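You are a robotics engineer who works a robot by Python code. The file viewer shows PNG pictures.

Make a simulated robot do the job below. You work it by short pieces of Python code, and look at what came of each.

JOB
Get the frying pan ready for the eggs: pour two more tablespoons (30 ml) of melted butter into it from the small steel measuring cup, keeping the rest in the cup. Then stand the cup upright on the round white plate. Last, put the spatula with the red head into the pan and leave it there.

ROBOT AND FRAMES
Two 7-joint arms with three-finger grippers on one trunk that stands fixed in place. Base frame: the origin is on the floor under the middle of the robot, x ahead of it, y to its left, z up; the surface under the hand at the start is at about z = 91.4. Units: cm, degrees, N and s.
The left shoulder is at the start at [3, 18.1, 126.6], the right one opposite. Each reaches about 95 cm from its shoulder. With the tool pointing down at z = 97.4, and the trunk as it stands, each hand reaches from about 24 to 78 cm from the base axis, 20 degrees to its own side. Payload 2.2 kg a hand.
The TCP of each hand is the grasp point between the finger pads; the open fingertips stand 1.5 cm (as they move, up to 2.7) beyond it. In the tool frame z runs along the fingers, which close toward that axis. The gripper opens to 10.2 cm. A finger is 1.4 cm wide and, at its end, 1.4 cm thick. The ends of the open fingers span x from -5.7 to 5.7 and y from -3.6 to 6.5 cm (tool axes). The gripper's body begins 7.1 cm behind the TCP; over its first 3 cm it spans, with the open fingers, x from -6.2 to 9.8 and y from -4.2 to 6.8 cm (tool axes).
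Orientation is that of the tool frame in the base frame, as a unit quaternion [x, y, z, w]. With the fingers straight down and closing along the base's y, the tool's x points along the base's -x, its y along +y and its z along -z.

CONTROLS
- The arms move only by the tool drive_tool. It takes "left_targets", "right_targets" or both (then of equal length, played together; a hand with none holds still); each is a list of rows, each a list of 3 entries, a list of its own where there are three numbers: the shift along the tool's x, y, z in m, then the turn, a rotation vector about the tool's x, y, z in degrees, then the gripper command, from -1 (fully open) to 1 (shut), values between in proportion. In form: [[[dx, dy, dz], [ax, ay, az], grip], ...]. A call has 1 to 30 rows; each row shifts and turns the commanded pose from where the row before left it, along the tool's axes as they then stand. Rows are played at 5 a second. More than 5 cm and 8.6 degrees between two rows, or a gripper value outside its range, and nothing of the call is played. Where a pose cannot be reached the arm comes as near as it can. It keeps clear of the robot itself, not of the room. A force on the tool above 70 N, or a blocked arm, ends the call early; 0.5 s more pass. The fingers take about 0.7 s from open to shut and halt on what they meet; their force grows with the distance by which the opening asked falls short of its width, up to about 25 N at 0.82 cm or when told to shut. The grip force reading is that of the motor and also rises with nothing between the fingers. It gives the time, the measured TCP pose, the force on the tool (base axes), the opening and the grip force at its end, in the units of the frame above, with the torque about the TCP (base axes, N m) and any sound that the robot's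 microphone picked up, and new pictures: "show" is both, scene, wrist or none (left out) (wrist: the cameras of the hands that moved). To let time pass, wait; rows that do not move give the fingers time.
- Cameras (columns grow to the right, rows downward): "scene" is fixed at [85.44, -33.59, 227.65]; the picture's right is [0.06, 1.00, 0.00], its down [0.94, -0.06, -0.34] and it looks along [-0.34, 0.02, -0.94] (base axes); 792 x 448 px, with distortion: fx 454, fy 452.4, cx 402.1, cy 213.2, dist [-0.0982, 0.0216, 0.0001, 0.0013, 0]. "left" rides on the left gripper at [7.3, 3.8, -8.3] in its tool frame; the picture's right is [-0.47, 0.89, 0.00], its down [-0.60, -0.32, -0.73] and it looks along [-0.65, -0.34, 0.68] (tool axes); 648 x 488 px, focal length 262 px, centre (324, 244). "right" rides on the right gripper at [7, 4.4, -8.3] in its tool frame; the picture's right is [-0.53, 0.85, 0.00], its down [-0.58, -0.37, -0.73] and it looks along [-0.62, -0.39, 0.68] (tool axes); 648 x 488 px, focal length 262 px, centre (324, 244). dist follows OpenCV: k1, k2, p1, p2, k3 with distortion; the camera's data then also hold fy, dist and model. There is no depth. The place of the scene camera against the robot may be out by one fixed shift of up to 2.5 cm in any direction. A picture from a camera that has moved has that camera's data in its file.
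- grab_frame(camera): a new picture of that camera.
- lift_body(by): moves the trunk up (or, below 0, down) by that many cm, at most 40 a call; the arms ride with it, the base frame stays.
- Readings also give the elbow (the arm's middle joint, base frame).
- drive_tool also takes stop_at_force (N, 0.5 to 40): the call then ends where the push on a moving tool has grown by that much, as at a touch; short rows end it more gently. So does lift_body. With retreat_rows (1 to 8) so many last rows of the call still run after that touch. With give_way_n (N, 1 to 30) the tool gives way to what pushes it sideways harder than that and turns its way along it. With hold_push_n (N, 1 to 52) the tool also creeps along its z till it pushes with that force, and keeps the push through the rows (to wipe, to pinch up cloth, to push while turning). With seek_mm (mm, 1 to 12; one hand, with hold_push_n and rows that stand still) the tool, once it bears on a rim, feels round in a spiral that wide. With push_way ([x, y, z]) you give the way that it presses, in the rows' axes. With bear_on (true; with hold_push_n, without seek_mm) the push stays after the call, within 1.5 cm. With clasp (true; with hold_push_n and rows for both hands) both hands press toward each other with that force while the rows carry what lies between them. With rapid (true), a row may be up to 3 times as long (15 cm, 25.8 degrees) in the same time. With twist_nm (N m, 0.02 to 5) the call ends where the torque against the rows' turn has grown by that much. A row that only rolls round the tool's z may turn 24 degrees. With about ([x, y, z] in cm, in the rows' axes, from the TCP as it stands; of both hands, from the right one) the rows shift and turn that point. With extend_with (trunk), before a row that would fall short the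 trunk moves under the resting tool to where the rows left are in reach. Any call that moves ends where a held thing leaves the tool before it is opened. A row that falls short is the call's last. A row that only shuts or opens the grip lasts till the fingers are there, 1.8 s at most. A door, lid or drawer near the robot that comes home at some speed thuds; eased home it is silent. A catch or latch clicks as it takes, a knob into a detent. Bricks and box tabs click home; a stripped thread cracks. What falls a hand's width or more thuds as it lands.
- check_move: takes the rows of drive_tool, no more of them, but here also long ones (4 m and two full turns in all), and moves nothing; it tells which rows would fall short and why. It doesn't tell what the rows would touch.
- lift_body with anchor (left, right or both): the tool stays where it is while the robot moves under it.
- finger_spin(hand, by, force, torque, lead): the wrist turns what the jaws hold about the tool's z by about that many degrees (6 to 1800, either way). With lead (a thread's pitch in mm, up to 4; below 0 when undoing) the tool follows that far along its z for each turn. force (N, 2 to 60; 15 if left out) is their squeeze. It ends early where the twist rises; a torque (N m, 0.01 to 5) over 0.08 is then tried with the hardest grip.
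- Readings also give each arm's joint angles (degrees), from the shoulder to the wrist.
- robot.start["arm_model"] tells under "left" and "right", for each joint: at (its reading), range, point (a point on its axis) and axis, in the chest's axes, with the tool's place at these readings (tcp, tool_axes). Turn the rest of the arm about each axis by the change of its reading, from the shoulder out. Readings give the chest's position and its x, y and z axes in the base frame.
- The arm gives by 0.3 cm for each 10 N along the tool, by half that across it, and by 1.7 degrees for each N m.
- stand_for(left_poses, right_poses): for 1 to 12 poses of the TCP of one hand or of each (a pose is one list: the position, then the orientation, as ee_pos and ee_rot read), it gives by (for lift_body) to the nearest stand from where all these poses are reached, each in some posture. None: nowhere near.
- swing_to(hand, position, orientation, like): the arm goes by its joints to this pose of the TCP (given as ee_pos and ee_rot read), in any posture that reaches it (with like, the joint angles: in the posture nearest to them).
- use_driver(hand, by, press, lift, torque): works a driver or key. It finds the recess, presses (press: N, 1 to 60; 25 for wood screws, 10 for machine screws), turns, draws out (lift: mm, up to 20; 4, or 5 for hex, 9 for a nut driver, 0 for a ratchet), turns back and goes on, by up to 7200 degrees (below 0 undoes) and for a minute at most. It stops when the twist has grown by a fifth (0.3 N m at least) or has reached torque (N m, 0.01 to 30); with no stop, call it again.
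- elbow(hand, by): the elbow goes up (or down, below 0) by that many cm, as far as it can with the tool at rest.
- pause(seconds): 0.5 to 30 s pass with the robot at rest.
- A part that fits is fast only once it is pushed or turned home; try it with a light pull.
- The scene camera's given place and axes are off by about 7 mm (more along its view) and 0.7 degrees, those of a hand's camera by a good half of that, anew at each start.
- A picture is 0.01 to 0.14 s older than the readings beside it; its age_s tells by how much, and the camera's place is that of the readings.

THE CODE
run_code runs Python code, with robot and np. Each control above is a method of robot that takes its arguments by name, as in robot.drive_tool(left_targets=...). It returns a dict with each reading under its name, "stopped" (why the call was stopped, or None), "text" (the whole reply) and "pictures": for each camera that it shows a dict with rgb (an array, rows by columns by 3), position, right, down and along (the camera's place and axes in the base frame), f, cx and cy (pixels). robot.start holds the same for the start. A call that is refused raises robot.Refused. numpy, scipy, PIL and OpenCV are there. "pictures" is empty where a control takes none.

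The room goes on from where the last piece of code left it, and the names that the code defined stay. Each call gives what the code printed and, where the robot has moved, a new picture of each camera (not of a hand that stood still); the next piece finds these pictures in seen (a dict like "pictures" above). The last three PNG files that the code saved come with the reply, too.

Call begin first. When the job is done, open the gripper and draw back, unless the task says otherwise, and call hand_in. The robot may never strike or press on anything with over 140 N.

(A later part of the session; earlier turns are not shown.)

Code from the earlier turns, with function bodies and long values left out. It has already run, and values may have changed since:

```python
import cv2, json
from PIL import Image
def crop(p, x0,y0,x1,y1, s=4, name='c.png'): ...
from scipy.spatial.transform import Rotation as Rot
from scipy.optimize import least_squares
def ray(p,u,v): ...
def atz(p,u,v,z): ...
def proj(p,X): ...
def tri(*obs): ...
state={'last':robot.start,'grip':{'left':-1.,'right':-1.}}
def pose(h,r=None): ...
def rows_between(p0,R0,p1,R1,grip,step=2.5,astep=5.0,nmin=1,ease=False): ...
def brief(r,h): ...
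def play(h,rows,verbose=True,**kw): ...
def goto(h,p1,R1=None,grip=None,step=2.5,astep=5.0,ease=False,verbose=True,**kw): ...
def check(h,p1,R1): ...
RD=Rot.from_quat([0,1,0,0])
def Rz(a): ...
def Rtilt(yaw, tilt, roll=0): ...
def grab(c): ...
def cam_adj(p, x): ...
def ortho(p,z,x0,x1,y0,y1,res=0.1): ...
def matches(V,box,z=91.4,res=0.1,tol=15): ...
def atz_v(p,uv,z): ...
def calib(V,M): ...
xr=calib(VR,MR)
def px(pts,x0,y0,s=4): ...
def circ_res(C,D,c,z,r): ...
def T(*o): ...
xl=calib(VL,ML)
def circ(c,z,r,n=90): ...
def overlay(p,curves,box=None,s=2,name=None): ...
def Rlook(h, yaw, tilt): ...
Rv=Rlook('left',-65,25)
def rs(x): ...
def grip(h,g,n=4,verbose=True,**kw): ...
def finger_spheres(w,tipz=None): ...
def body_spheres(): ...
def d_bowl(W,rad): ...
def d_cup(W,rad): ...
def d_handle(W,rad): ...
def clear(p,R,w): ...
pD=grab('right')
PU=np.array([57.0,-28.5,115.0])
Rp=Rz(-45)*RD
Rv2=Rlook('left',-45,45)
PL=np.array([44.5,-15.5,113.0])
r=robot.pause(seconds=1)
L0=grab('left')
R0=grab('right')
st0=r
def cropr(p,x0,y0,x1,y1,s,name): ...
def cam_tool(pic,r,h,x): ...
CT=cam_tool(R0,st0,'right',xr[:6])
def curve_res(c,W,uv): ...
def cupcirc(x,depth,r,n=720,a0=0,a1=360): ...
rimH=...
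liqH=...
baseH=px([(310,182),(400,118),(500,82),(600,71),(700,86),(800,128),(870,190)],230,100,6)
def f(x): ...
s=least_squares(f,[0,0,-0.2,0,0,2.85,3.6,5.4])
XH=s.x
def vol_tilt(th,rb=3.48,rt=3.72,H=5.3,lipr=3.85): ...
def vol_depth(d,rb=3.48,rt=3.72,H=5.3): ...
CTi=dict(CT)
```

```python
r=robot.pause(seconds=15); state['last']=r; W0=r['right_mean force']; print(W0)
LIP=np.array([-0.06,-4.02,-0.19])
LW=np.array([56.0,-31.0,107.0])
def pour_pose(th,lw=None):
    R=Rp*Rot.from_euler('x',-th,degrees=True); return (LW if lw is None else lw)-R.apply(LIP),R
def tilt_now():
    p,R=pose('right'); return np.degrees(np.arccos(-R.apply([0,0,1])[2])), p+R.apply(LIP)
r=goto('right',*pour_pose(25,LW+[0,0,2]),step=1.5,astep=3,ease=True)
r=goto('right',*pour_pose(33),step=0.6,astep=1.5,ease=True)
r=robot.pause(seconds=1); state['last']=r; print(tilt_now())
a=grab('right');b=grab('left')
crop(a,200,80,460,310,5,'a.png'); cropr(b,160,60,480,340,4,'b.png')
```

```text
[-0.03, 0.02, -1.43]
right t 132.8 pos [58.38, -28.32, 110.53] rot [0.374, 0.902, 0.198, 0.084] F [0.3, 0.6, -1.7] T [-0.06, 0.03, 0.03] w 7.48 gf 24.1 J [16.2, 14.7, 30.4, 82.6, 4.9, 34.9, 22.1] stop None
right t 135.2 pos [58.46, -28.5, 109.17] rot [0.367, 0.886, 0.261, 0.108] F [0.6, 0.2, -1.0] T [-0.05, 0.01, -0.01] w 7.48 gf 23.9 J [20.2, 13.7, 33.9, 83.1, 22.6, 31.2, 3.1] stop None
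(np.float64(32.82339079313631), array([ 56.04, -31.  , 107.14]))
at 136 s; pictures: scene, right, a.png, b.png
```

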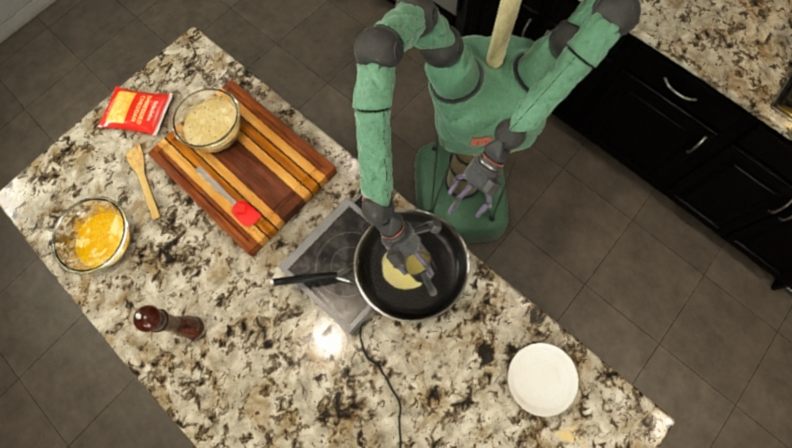

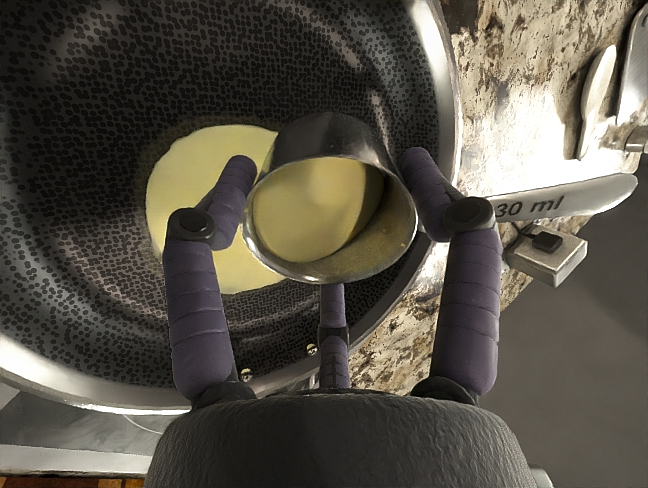

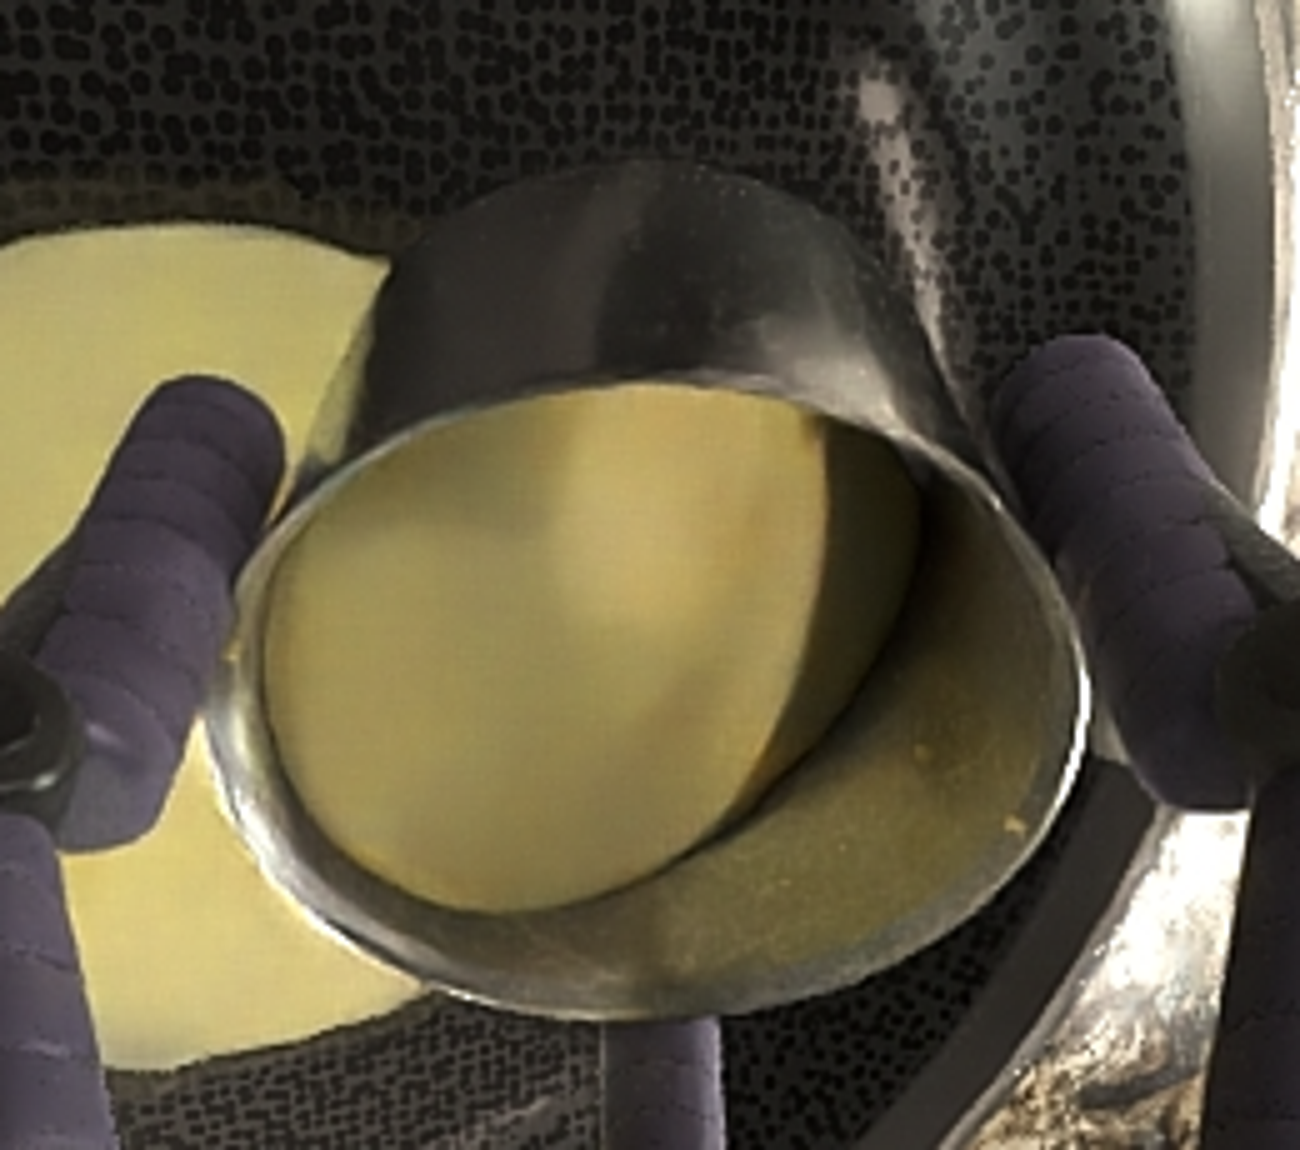

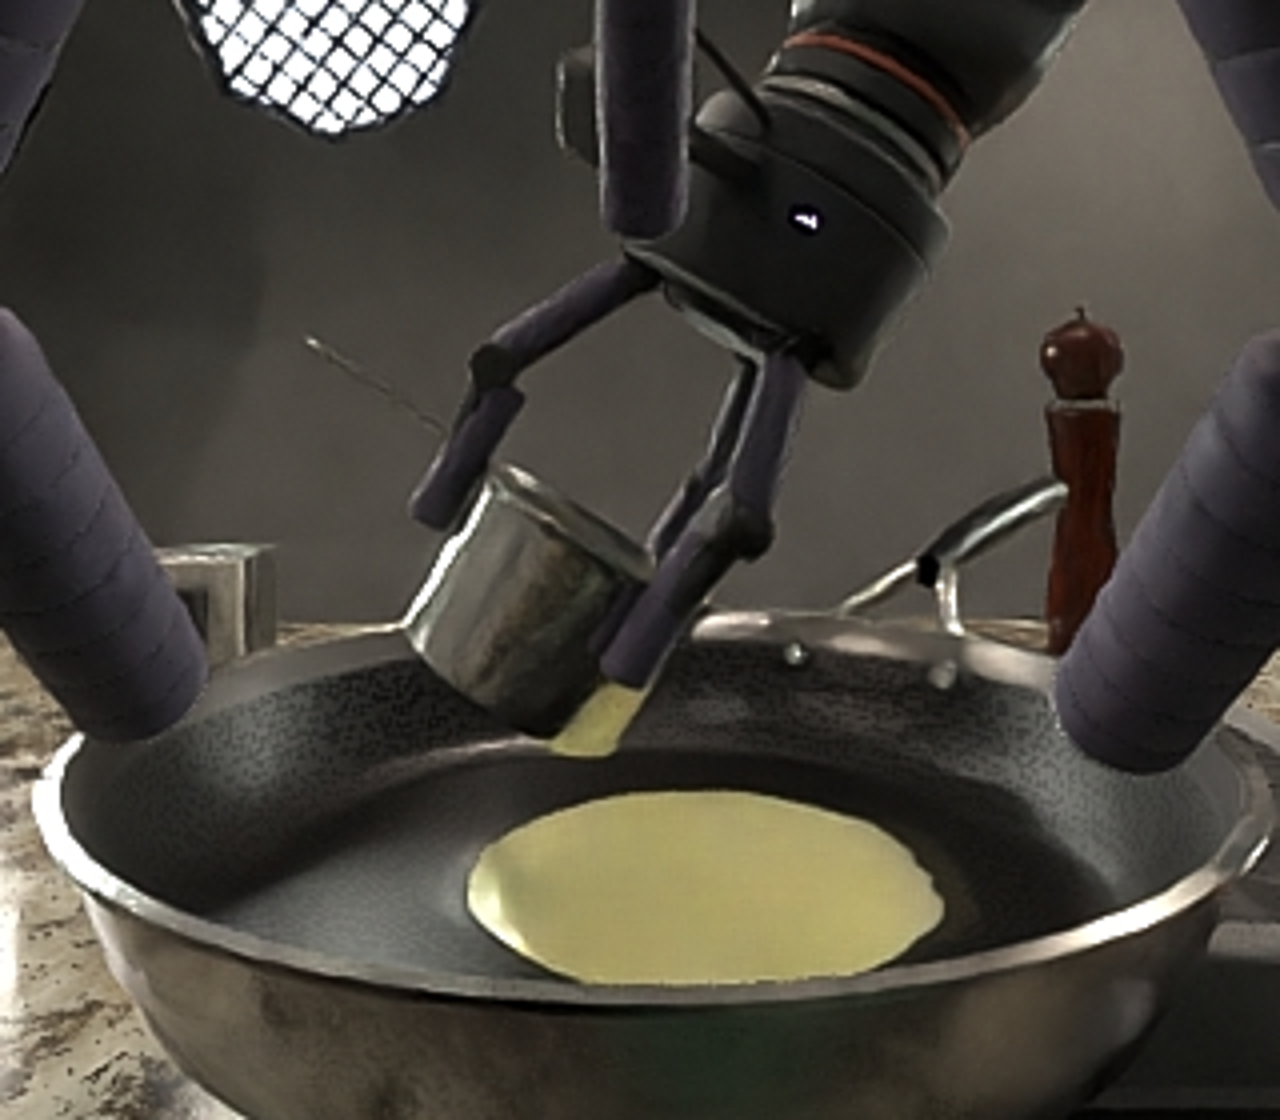

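```python
T33=(a,b,state['last'])
r=goto('right',*pour_pose(22,LW+[0,0,1.5]),step=1,astep=3,ease=True)
a1=grab('right');b1=grab('left')
r=goto('right',*pour_pose(0,LW+[0,0,5]),step=1.5,astep=3,ease=True)
r=robot.pause(seconds=2); state['last']=r; print(tilt_now())
R1=grab('right');L1=grab('left'); st1=r
overlay(dict(CT,rgb=R1['rgb']),[cupcirc(XH,0,3.96,120),cupcirc(XH,XH[5],XH[6],120)],(230,100,430,295),6,'a.png')
cropr(L1,160,60,480,340,4,'b.png'); cropr(b1,160,60,480,340,4,'c.png')
```

```text
right t 138.3 pos [58.76, -28.26, 109.79] rot [0.375, 0.907, 0.178, 0.075] F [0.0, -0.5, -2.0] T [0.02, 0.04, -0.01] w 7.48 gf 24.3 J [15.4, 16.6, 29.9, 81.6, 0.8, 35.7, 26.1] stop None
right t 141.6 pos [58.78, -28.13, 111.8] rot [0.384, 0.923, 0.002, -0.002] F [0.0, -0.1, -2.3] T [-0.03, 0.03, -0.01] w 7.48 gf 24.0 J [6.6, 24.6, 25.0, 72.3, -23.6, 58.1, 51.0] stop None
(np.float64(0.3242127197289651), array([ 55.97, -31.01, 111.98]))
at 144 s; pictures: scene, right, a.png, b.png, c.png
```

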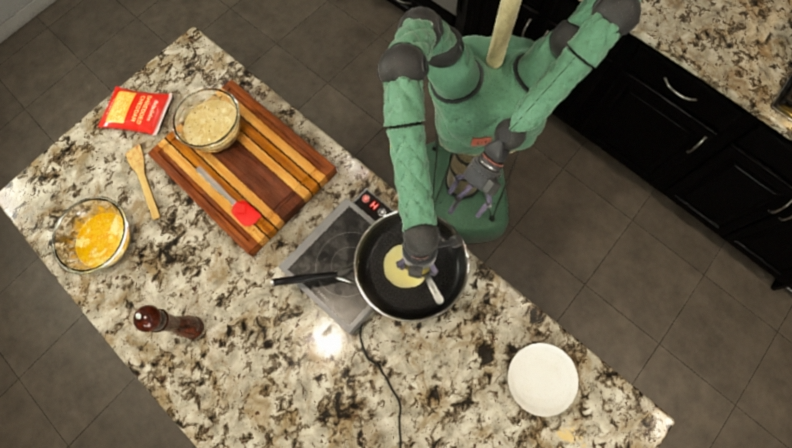

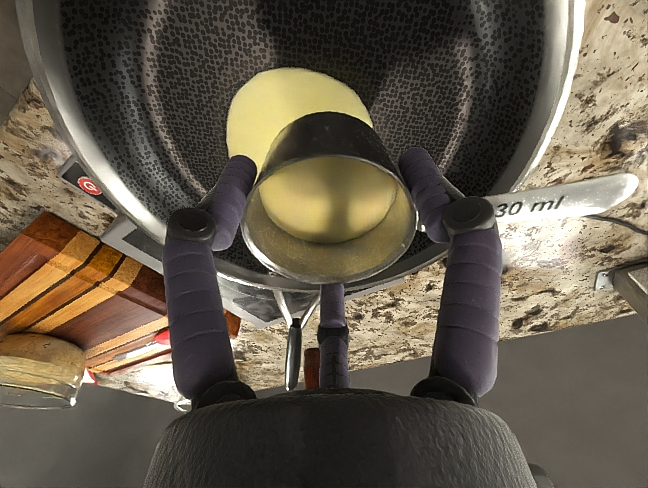

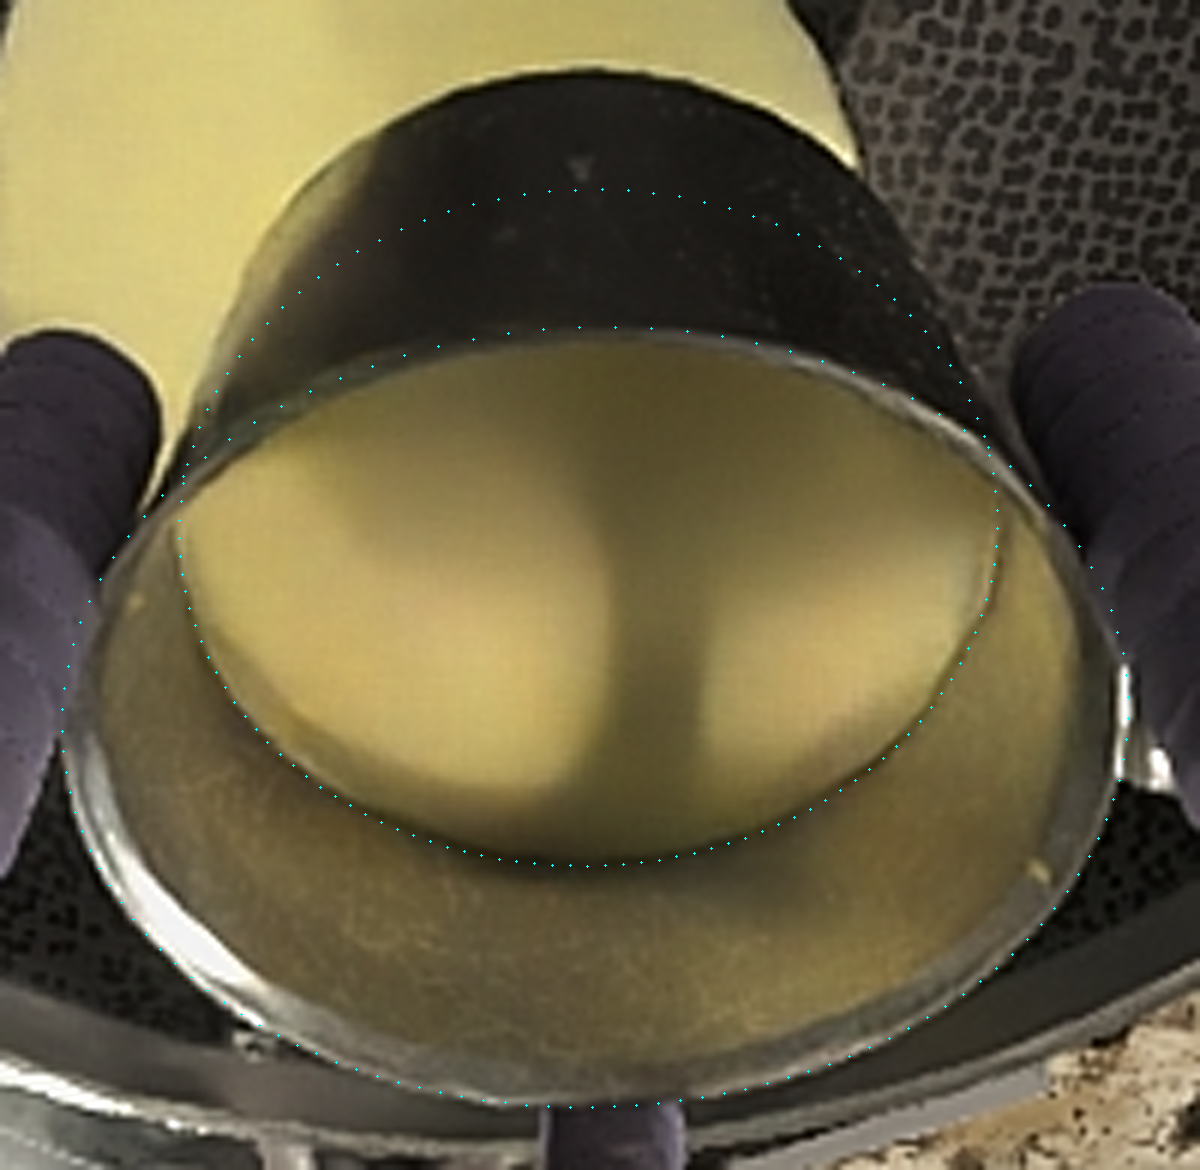

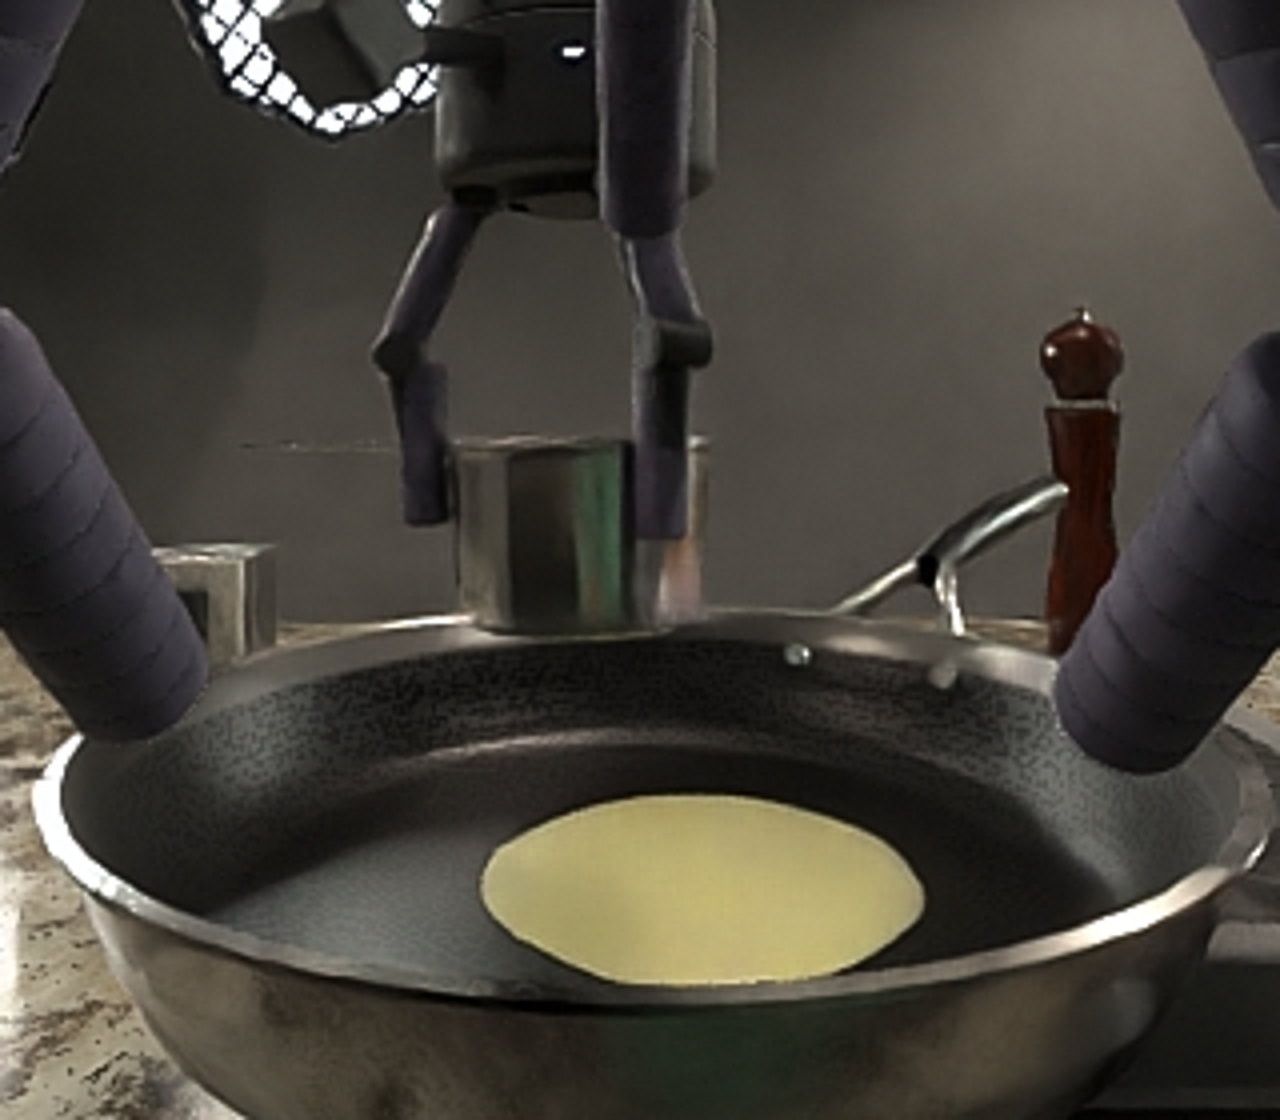

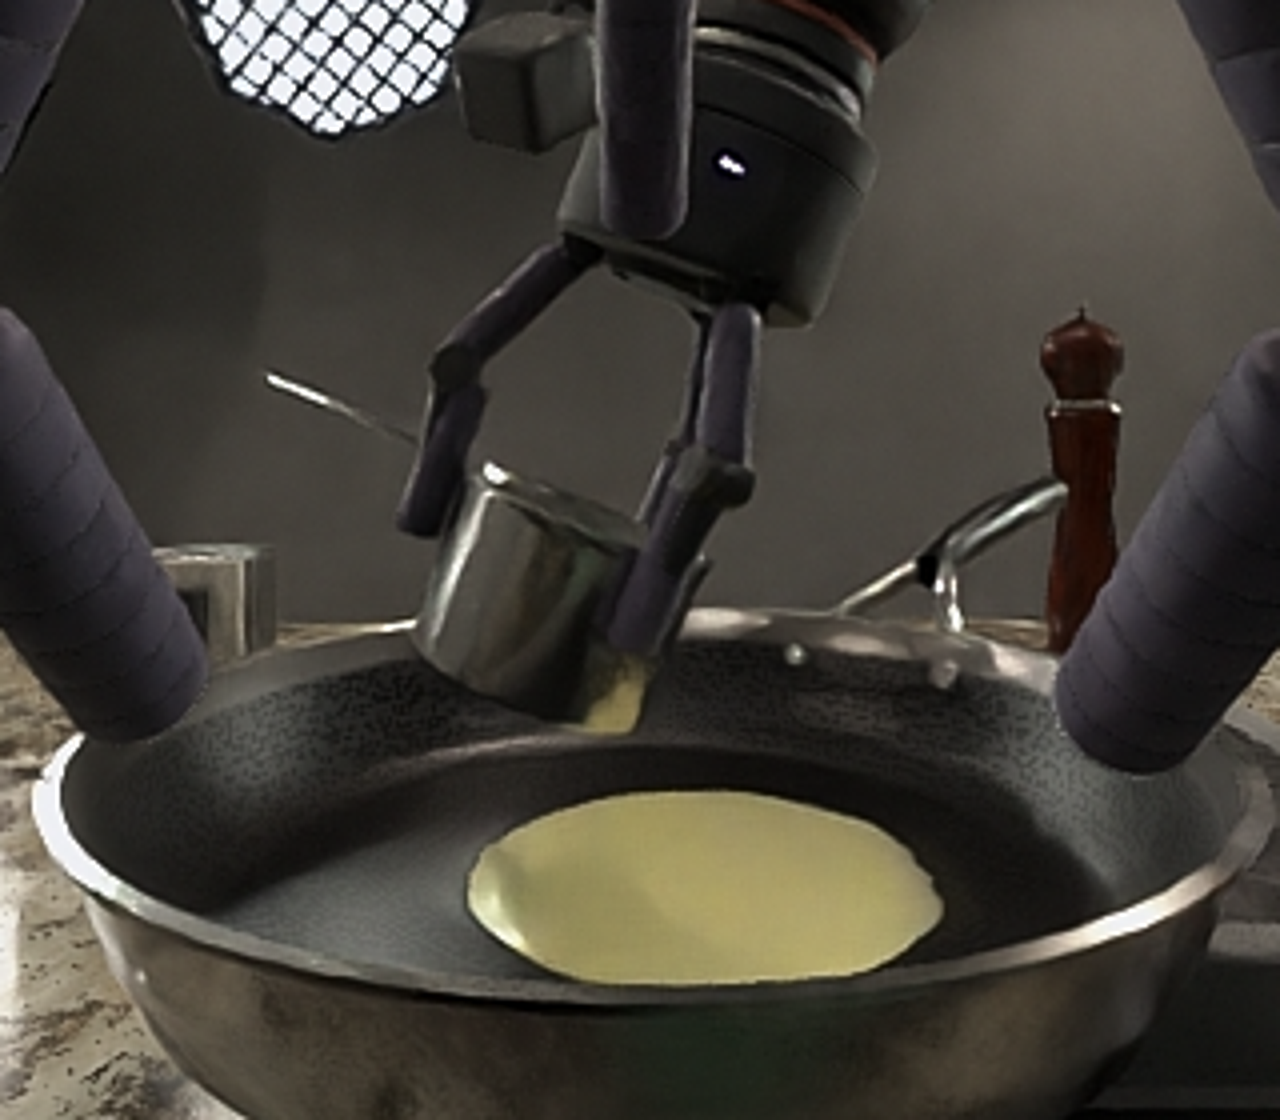

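```python
from scipy.ndimage import map_coordinates, gaussian_filter1d
def r_in(d): return XH[6]-0.045*(d-XH[5])
def level(pic,rec=None,lo=2.3,hi=4.3,show=False):
    g=np.log(pic['rgb'].astype(float).mean(2)+5)
    ds=np.arange(lo,hi,0.01); out=[]
    up=np.array([0,0,1.]) if rec is None else pose('right',rec)[1].inv().apply([0,0,-1.])
    prof=[]
    for d in ds:
        W=cupcirc(XH,d,r_in(d),130,145,275)
        ctr=cupcirc(XH,d,0,1)[0]
        W[:,2]=ctr[2]-((W[:,:2]-ctr[:2])@up[:2])/up[2]
        q=proj(CT,W); prof.append(map_coordinates(g,[q[:,1],q[:,0]],order=3))
    prof=np.array(prof)
    rid=gaussian_filter1d(prof,6,axis=0,order=2)
    for sl in (slice(0,43),slice(43,87),slice(87,130),slice(0,130)):
        m=rid[:,sl].mean(1); m[:12]=0;m[-12:]=0; out.append(round(float(ds[m.argmax()]),2))
    return out
print(level(R0,st0),level(R1,st1),level(pD))
def pool(pic,z=99.3):
    c=cam_adj(pic,xl[:6]); im,m=ortho(c,z,42,74,-46,-14,0.1)
    i=im.astype(int); mk=(i[...,0]>110)&(i[...,0]-i[...,2]>35)&(i[...,1]-i[...,2]>35)
    n,lab,stt,cen=cv2.connectedComponentsWithStats(mk.astype(np.uint8)); k=1+stt[1:,4].argmax()
    return stt[k,4]*0.01, stt[k,2:4]*0.1
print(pool(L1))
def pour(th,hold,nfr=4):
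    r=goto('right',*pour_pose(25,LW+[0,0,1]),step=1.5,astep=3,ease=True,verbose=False)
    r=goto('right',*pour_pose(th),step=0.8,astep=1.5,ease=True,verbose=False)
    t0=r['t']; fr=[]
    for k in range(nfr):
        fr.append((grab('left'),grab('right')))
        r=robot.pause(seconds=hold/nfr); state['last']=r; print(round(r['t']-t0,1),tilt_now())
    fr.append((grab('left'),grab('right')))
    r=goto('right',*pour_pose(25,LW+[0,0,1]),step=1.5,astep=3,ease=True,verbose=False)
    r=goto('right',*pour_pose(0,LW+[0,0,5]),step=1.5,astep=3,ease=True,verbose=False)
    r=robot.pause(seconds=2); state['last']=r
    Rn=grab('right');Ln=grab('left'); lv=level(Rn,r)
    print('level',lv,'poured',vol_depth(D0)-vol_depth(lv[-1]),'pool',pool(Ln))
    A=np.hstack([f[0]['rgb'][80:260,230:400][::-1,::-1] for f in fr]); B=np.hstack([f[1]['rgb'][120:300,190:360] for f in fr])
    Image.fromarray(cv2.resize(np.vstack([A,B]),None,fx=2,fy=2,interpolation=cv2.INTER_CUBIC)).save('b.png')
    overlay(dict(CT,rgb=Rn['rgb']),[cupcirc(XH,0,3.96,120),cupcirc(XH,D0,r_in(D0),60,120,300),cupcirc(XH,lv[-1],r_in(lv[-1]),60,120,300)],(230,100,430,295),6,'a.png')
    return Rn,Ln,r,lv,fr
D0=XH[5]
o1=pour(41,3)
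```

```text
[2.8, 2.77, 2.78, 2.78] [2.81, 2.79, 2.77, 2.8] [2.83, 2.82, 2.77, 2.81]
(np.float64(118.17), array([12.2, 12.2]))
0.9 (np.float64(41.28483355083466), array([ 56.12, -30.77, 107.09]))
1.9 (np.float64(41.28483355083466), array([ 56.12, -30.77, 107.09]))
2.9 (np.float64(41.28483355083466), array([ 56.13, -30.77, 107.09]))
3.8 (np.float64(41.28483355083466), array([ 56.12, -30.77, 107.09]))
level [2.92, 2.86, 2.84, 2.88] poured 4.687194836358174 pool (np.float64(84.65), array([10.1, 10.7]))
at 163 s; pictures: scene, b.png, a.png
```

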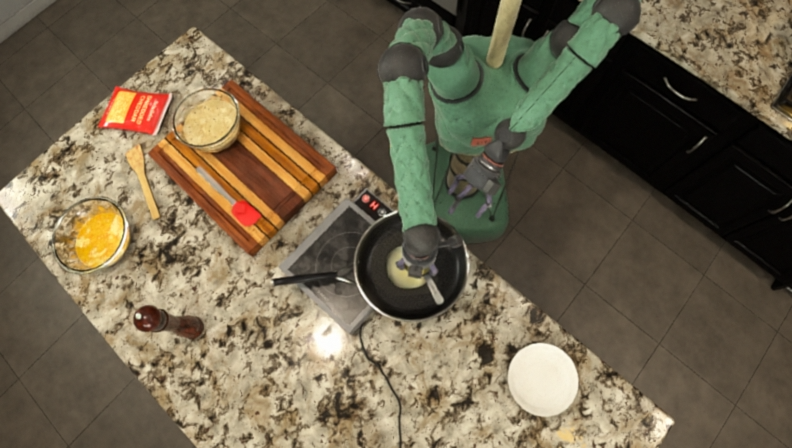

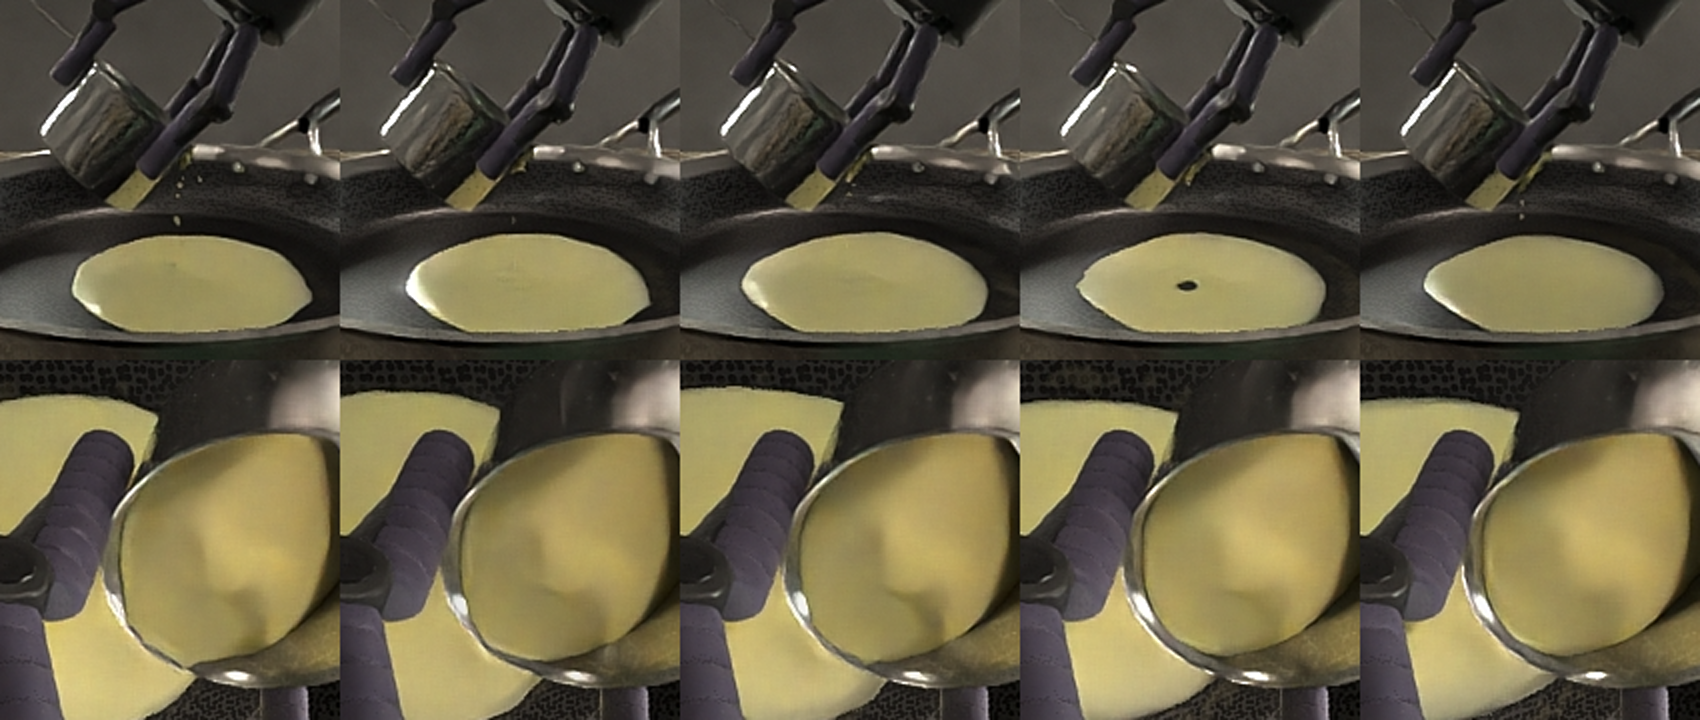

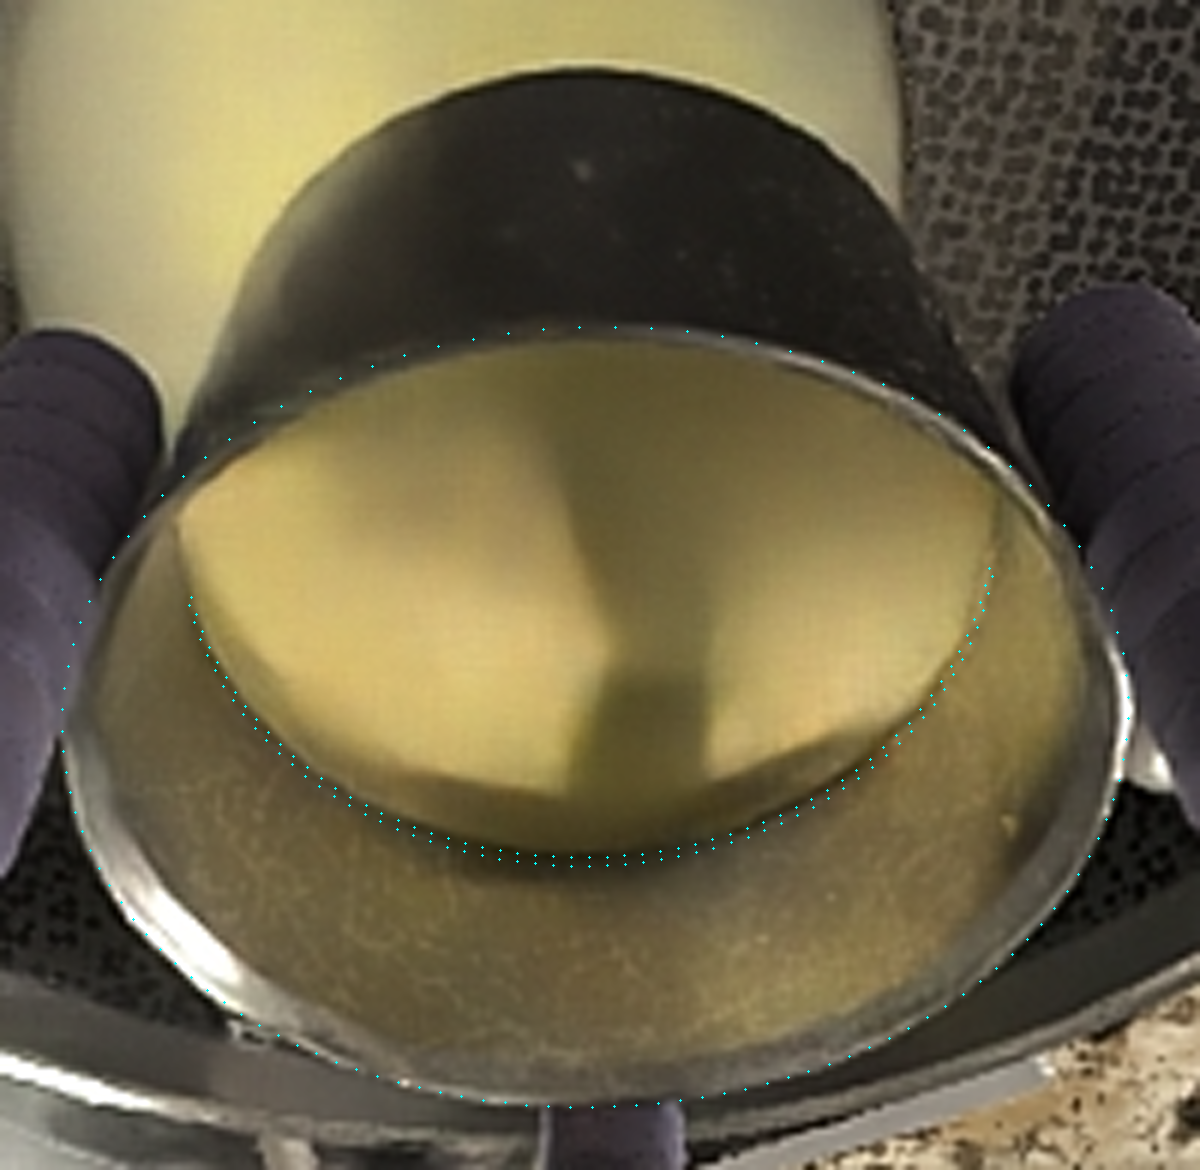

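```python
D0=2.79
o2=pour(46,3)
```

```text
1.0 (np.float64(46.00140245403026), array([ 56.04, -31.11, 106.85]))
1.9 (np.float64(46.00140245403026), array([ 56.04, -31.11, 106.85]))
2.9 (np.float64(46.00140245403026), array([ 56.04, -31.11, 106.85]))
3.8 (np.float64(46.00140245403026), array([ 56.04, -31.11, 106.85]))
level [3.3, 3.27, 3.22, 3.26] poured 18.956021728567436 pool (np.float64(127.77), array([13.9, 14.1]))
at 185 s; pictures: scene, b.png, a.png
```

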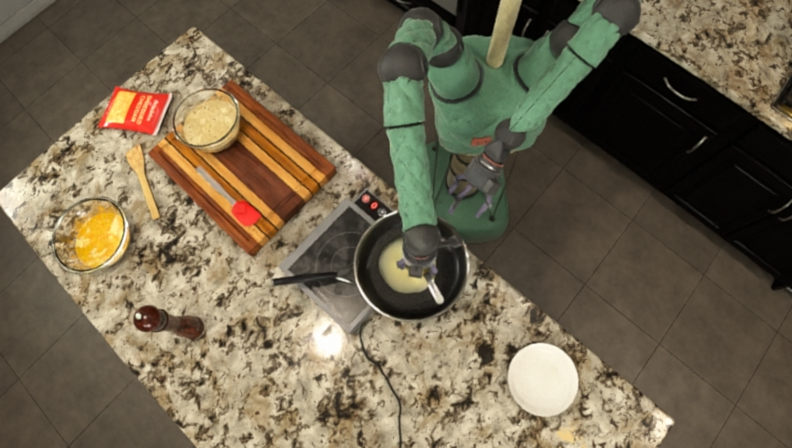

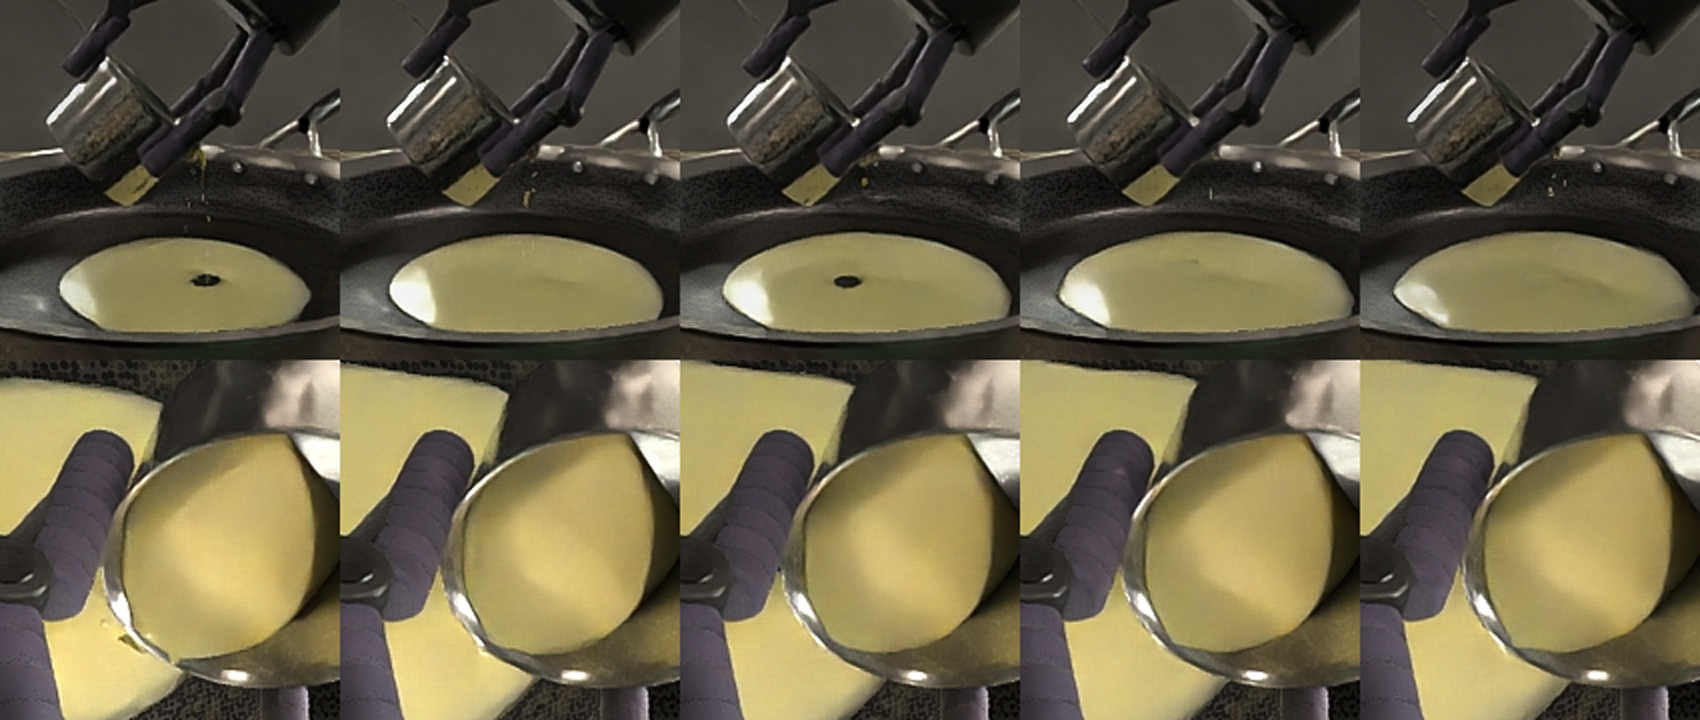

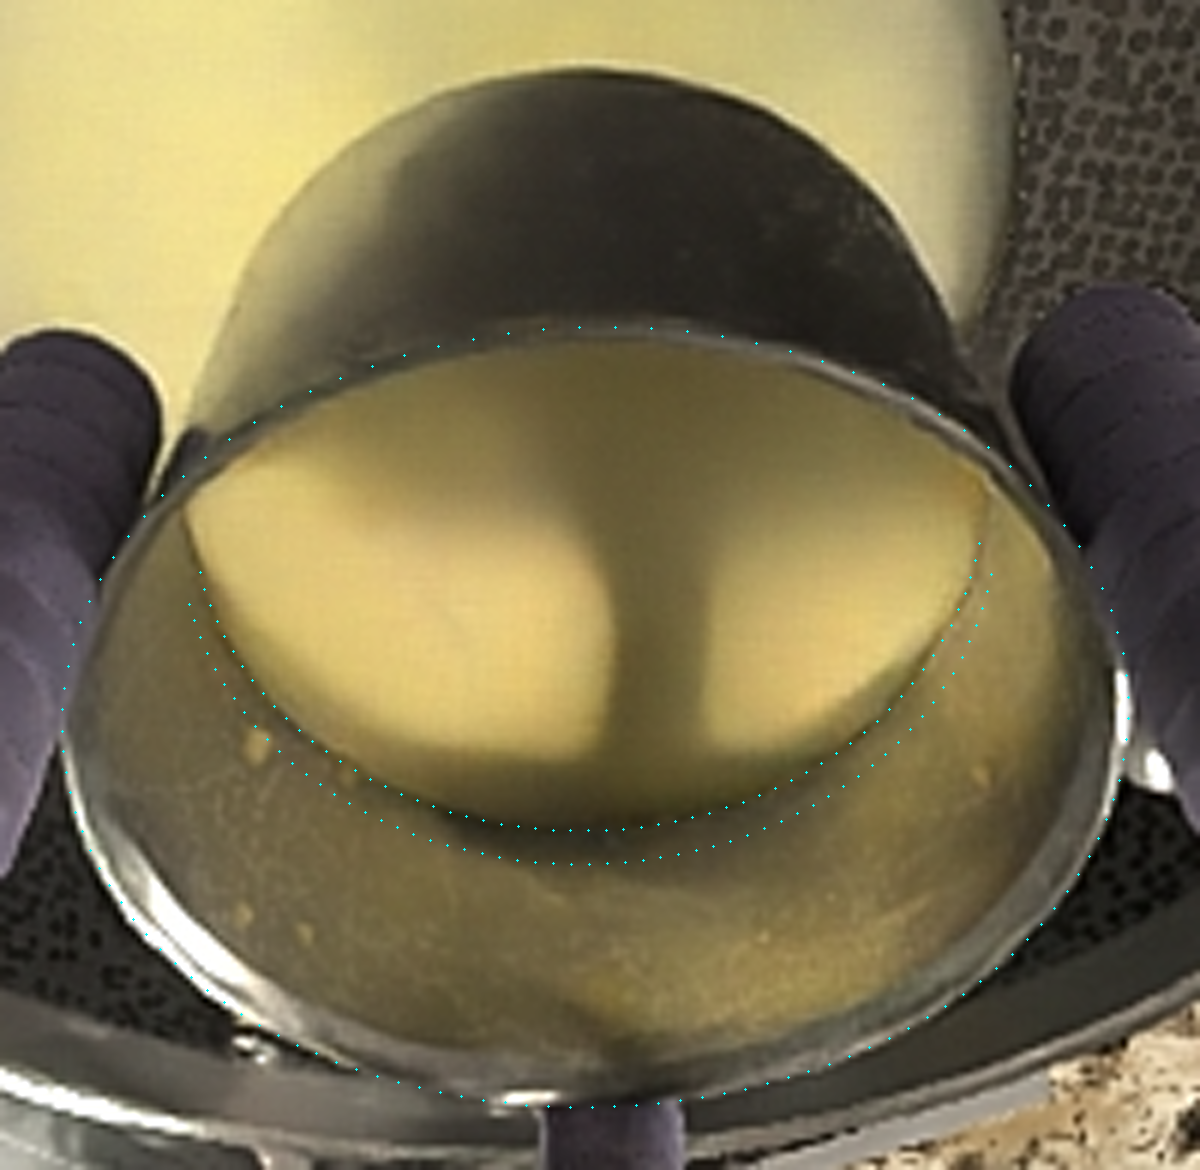

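```python
o3=pour(49.2,3)
def shift_between(a,b,box):
    x0,y0,x1,y1=box
    A=cv2.cvtColor(a['rgb'][y0:y1,x0:x1],cv2.COLOR_RGB2GRAY).astype(np.float32);B=cv2.cvtColor(b['rgb'][y0:y1,x0:x1],cv2.COLOR_RGB2GRAY).astype(np.float32)
    w=np.eye(2,3,dtype=np.float32)
    try: cc,w=cv2.findTransformECC(A,B,w,cv2.MOTION_TRANSLATION,(3,100,1e-6),None,3); return w[:,2],round(cc,2)
    except Exception as e: return None
for n,box in dict(text=(500,198,565,216)).items(): print(n,[shift_between(R1,o[0],box) for o in (o1,o2,o3)])
```

```text
0.9 (np.float64(49.646910715542454), array([ 55.8 , -31.03, 106.83]))
1.9 (np.float64(49.646910715542454), array([ 55.81, -31.03, 106.83]))
2.8 (np.float64(49.646910715542454), array([ 55.8 , -31.03, 106.83]))
3.8 (np.float64(49.646910715542454), array([ 55.8 , -31.03, 106.83]))
level [3.51, 3.48, 3.43, 3.45] poured 26.555289504039436 pool (np.float64(160.25), array([15.9, 14.9]))
text [(array([0.06, 0.02], dtype=float32), 0.97), (array([ 0.16, -0.1 ], dtype=float32), 0.92), (array([ 0.2 , -0.22], dtype=float32), 0.92)]
at 207 s; pictures: scene, b.png, a.png
```

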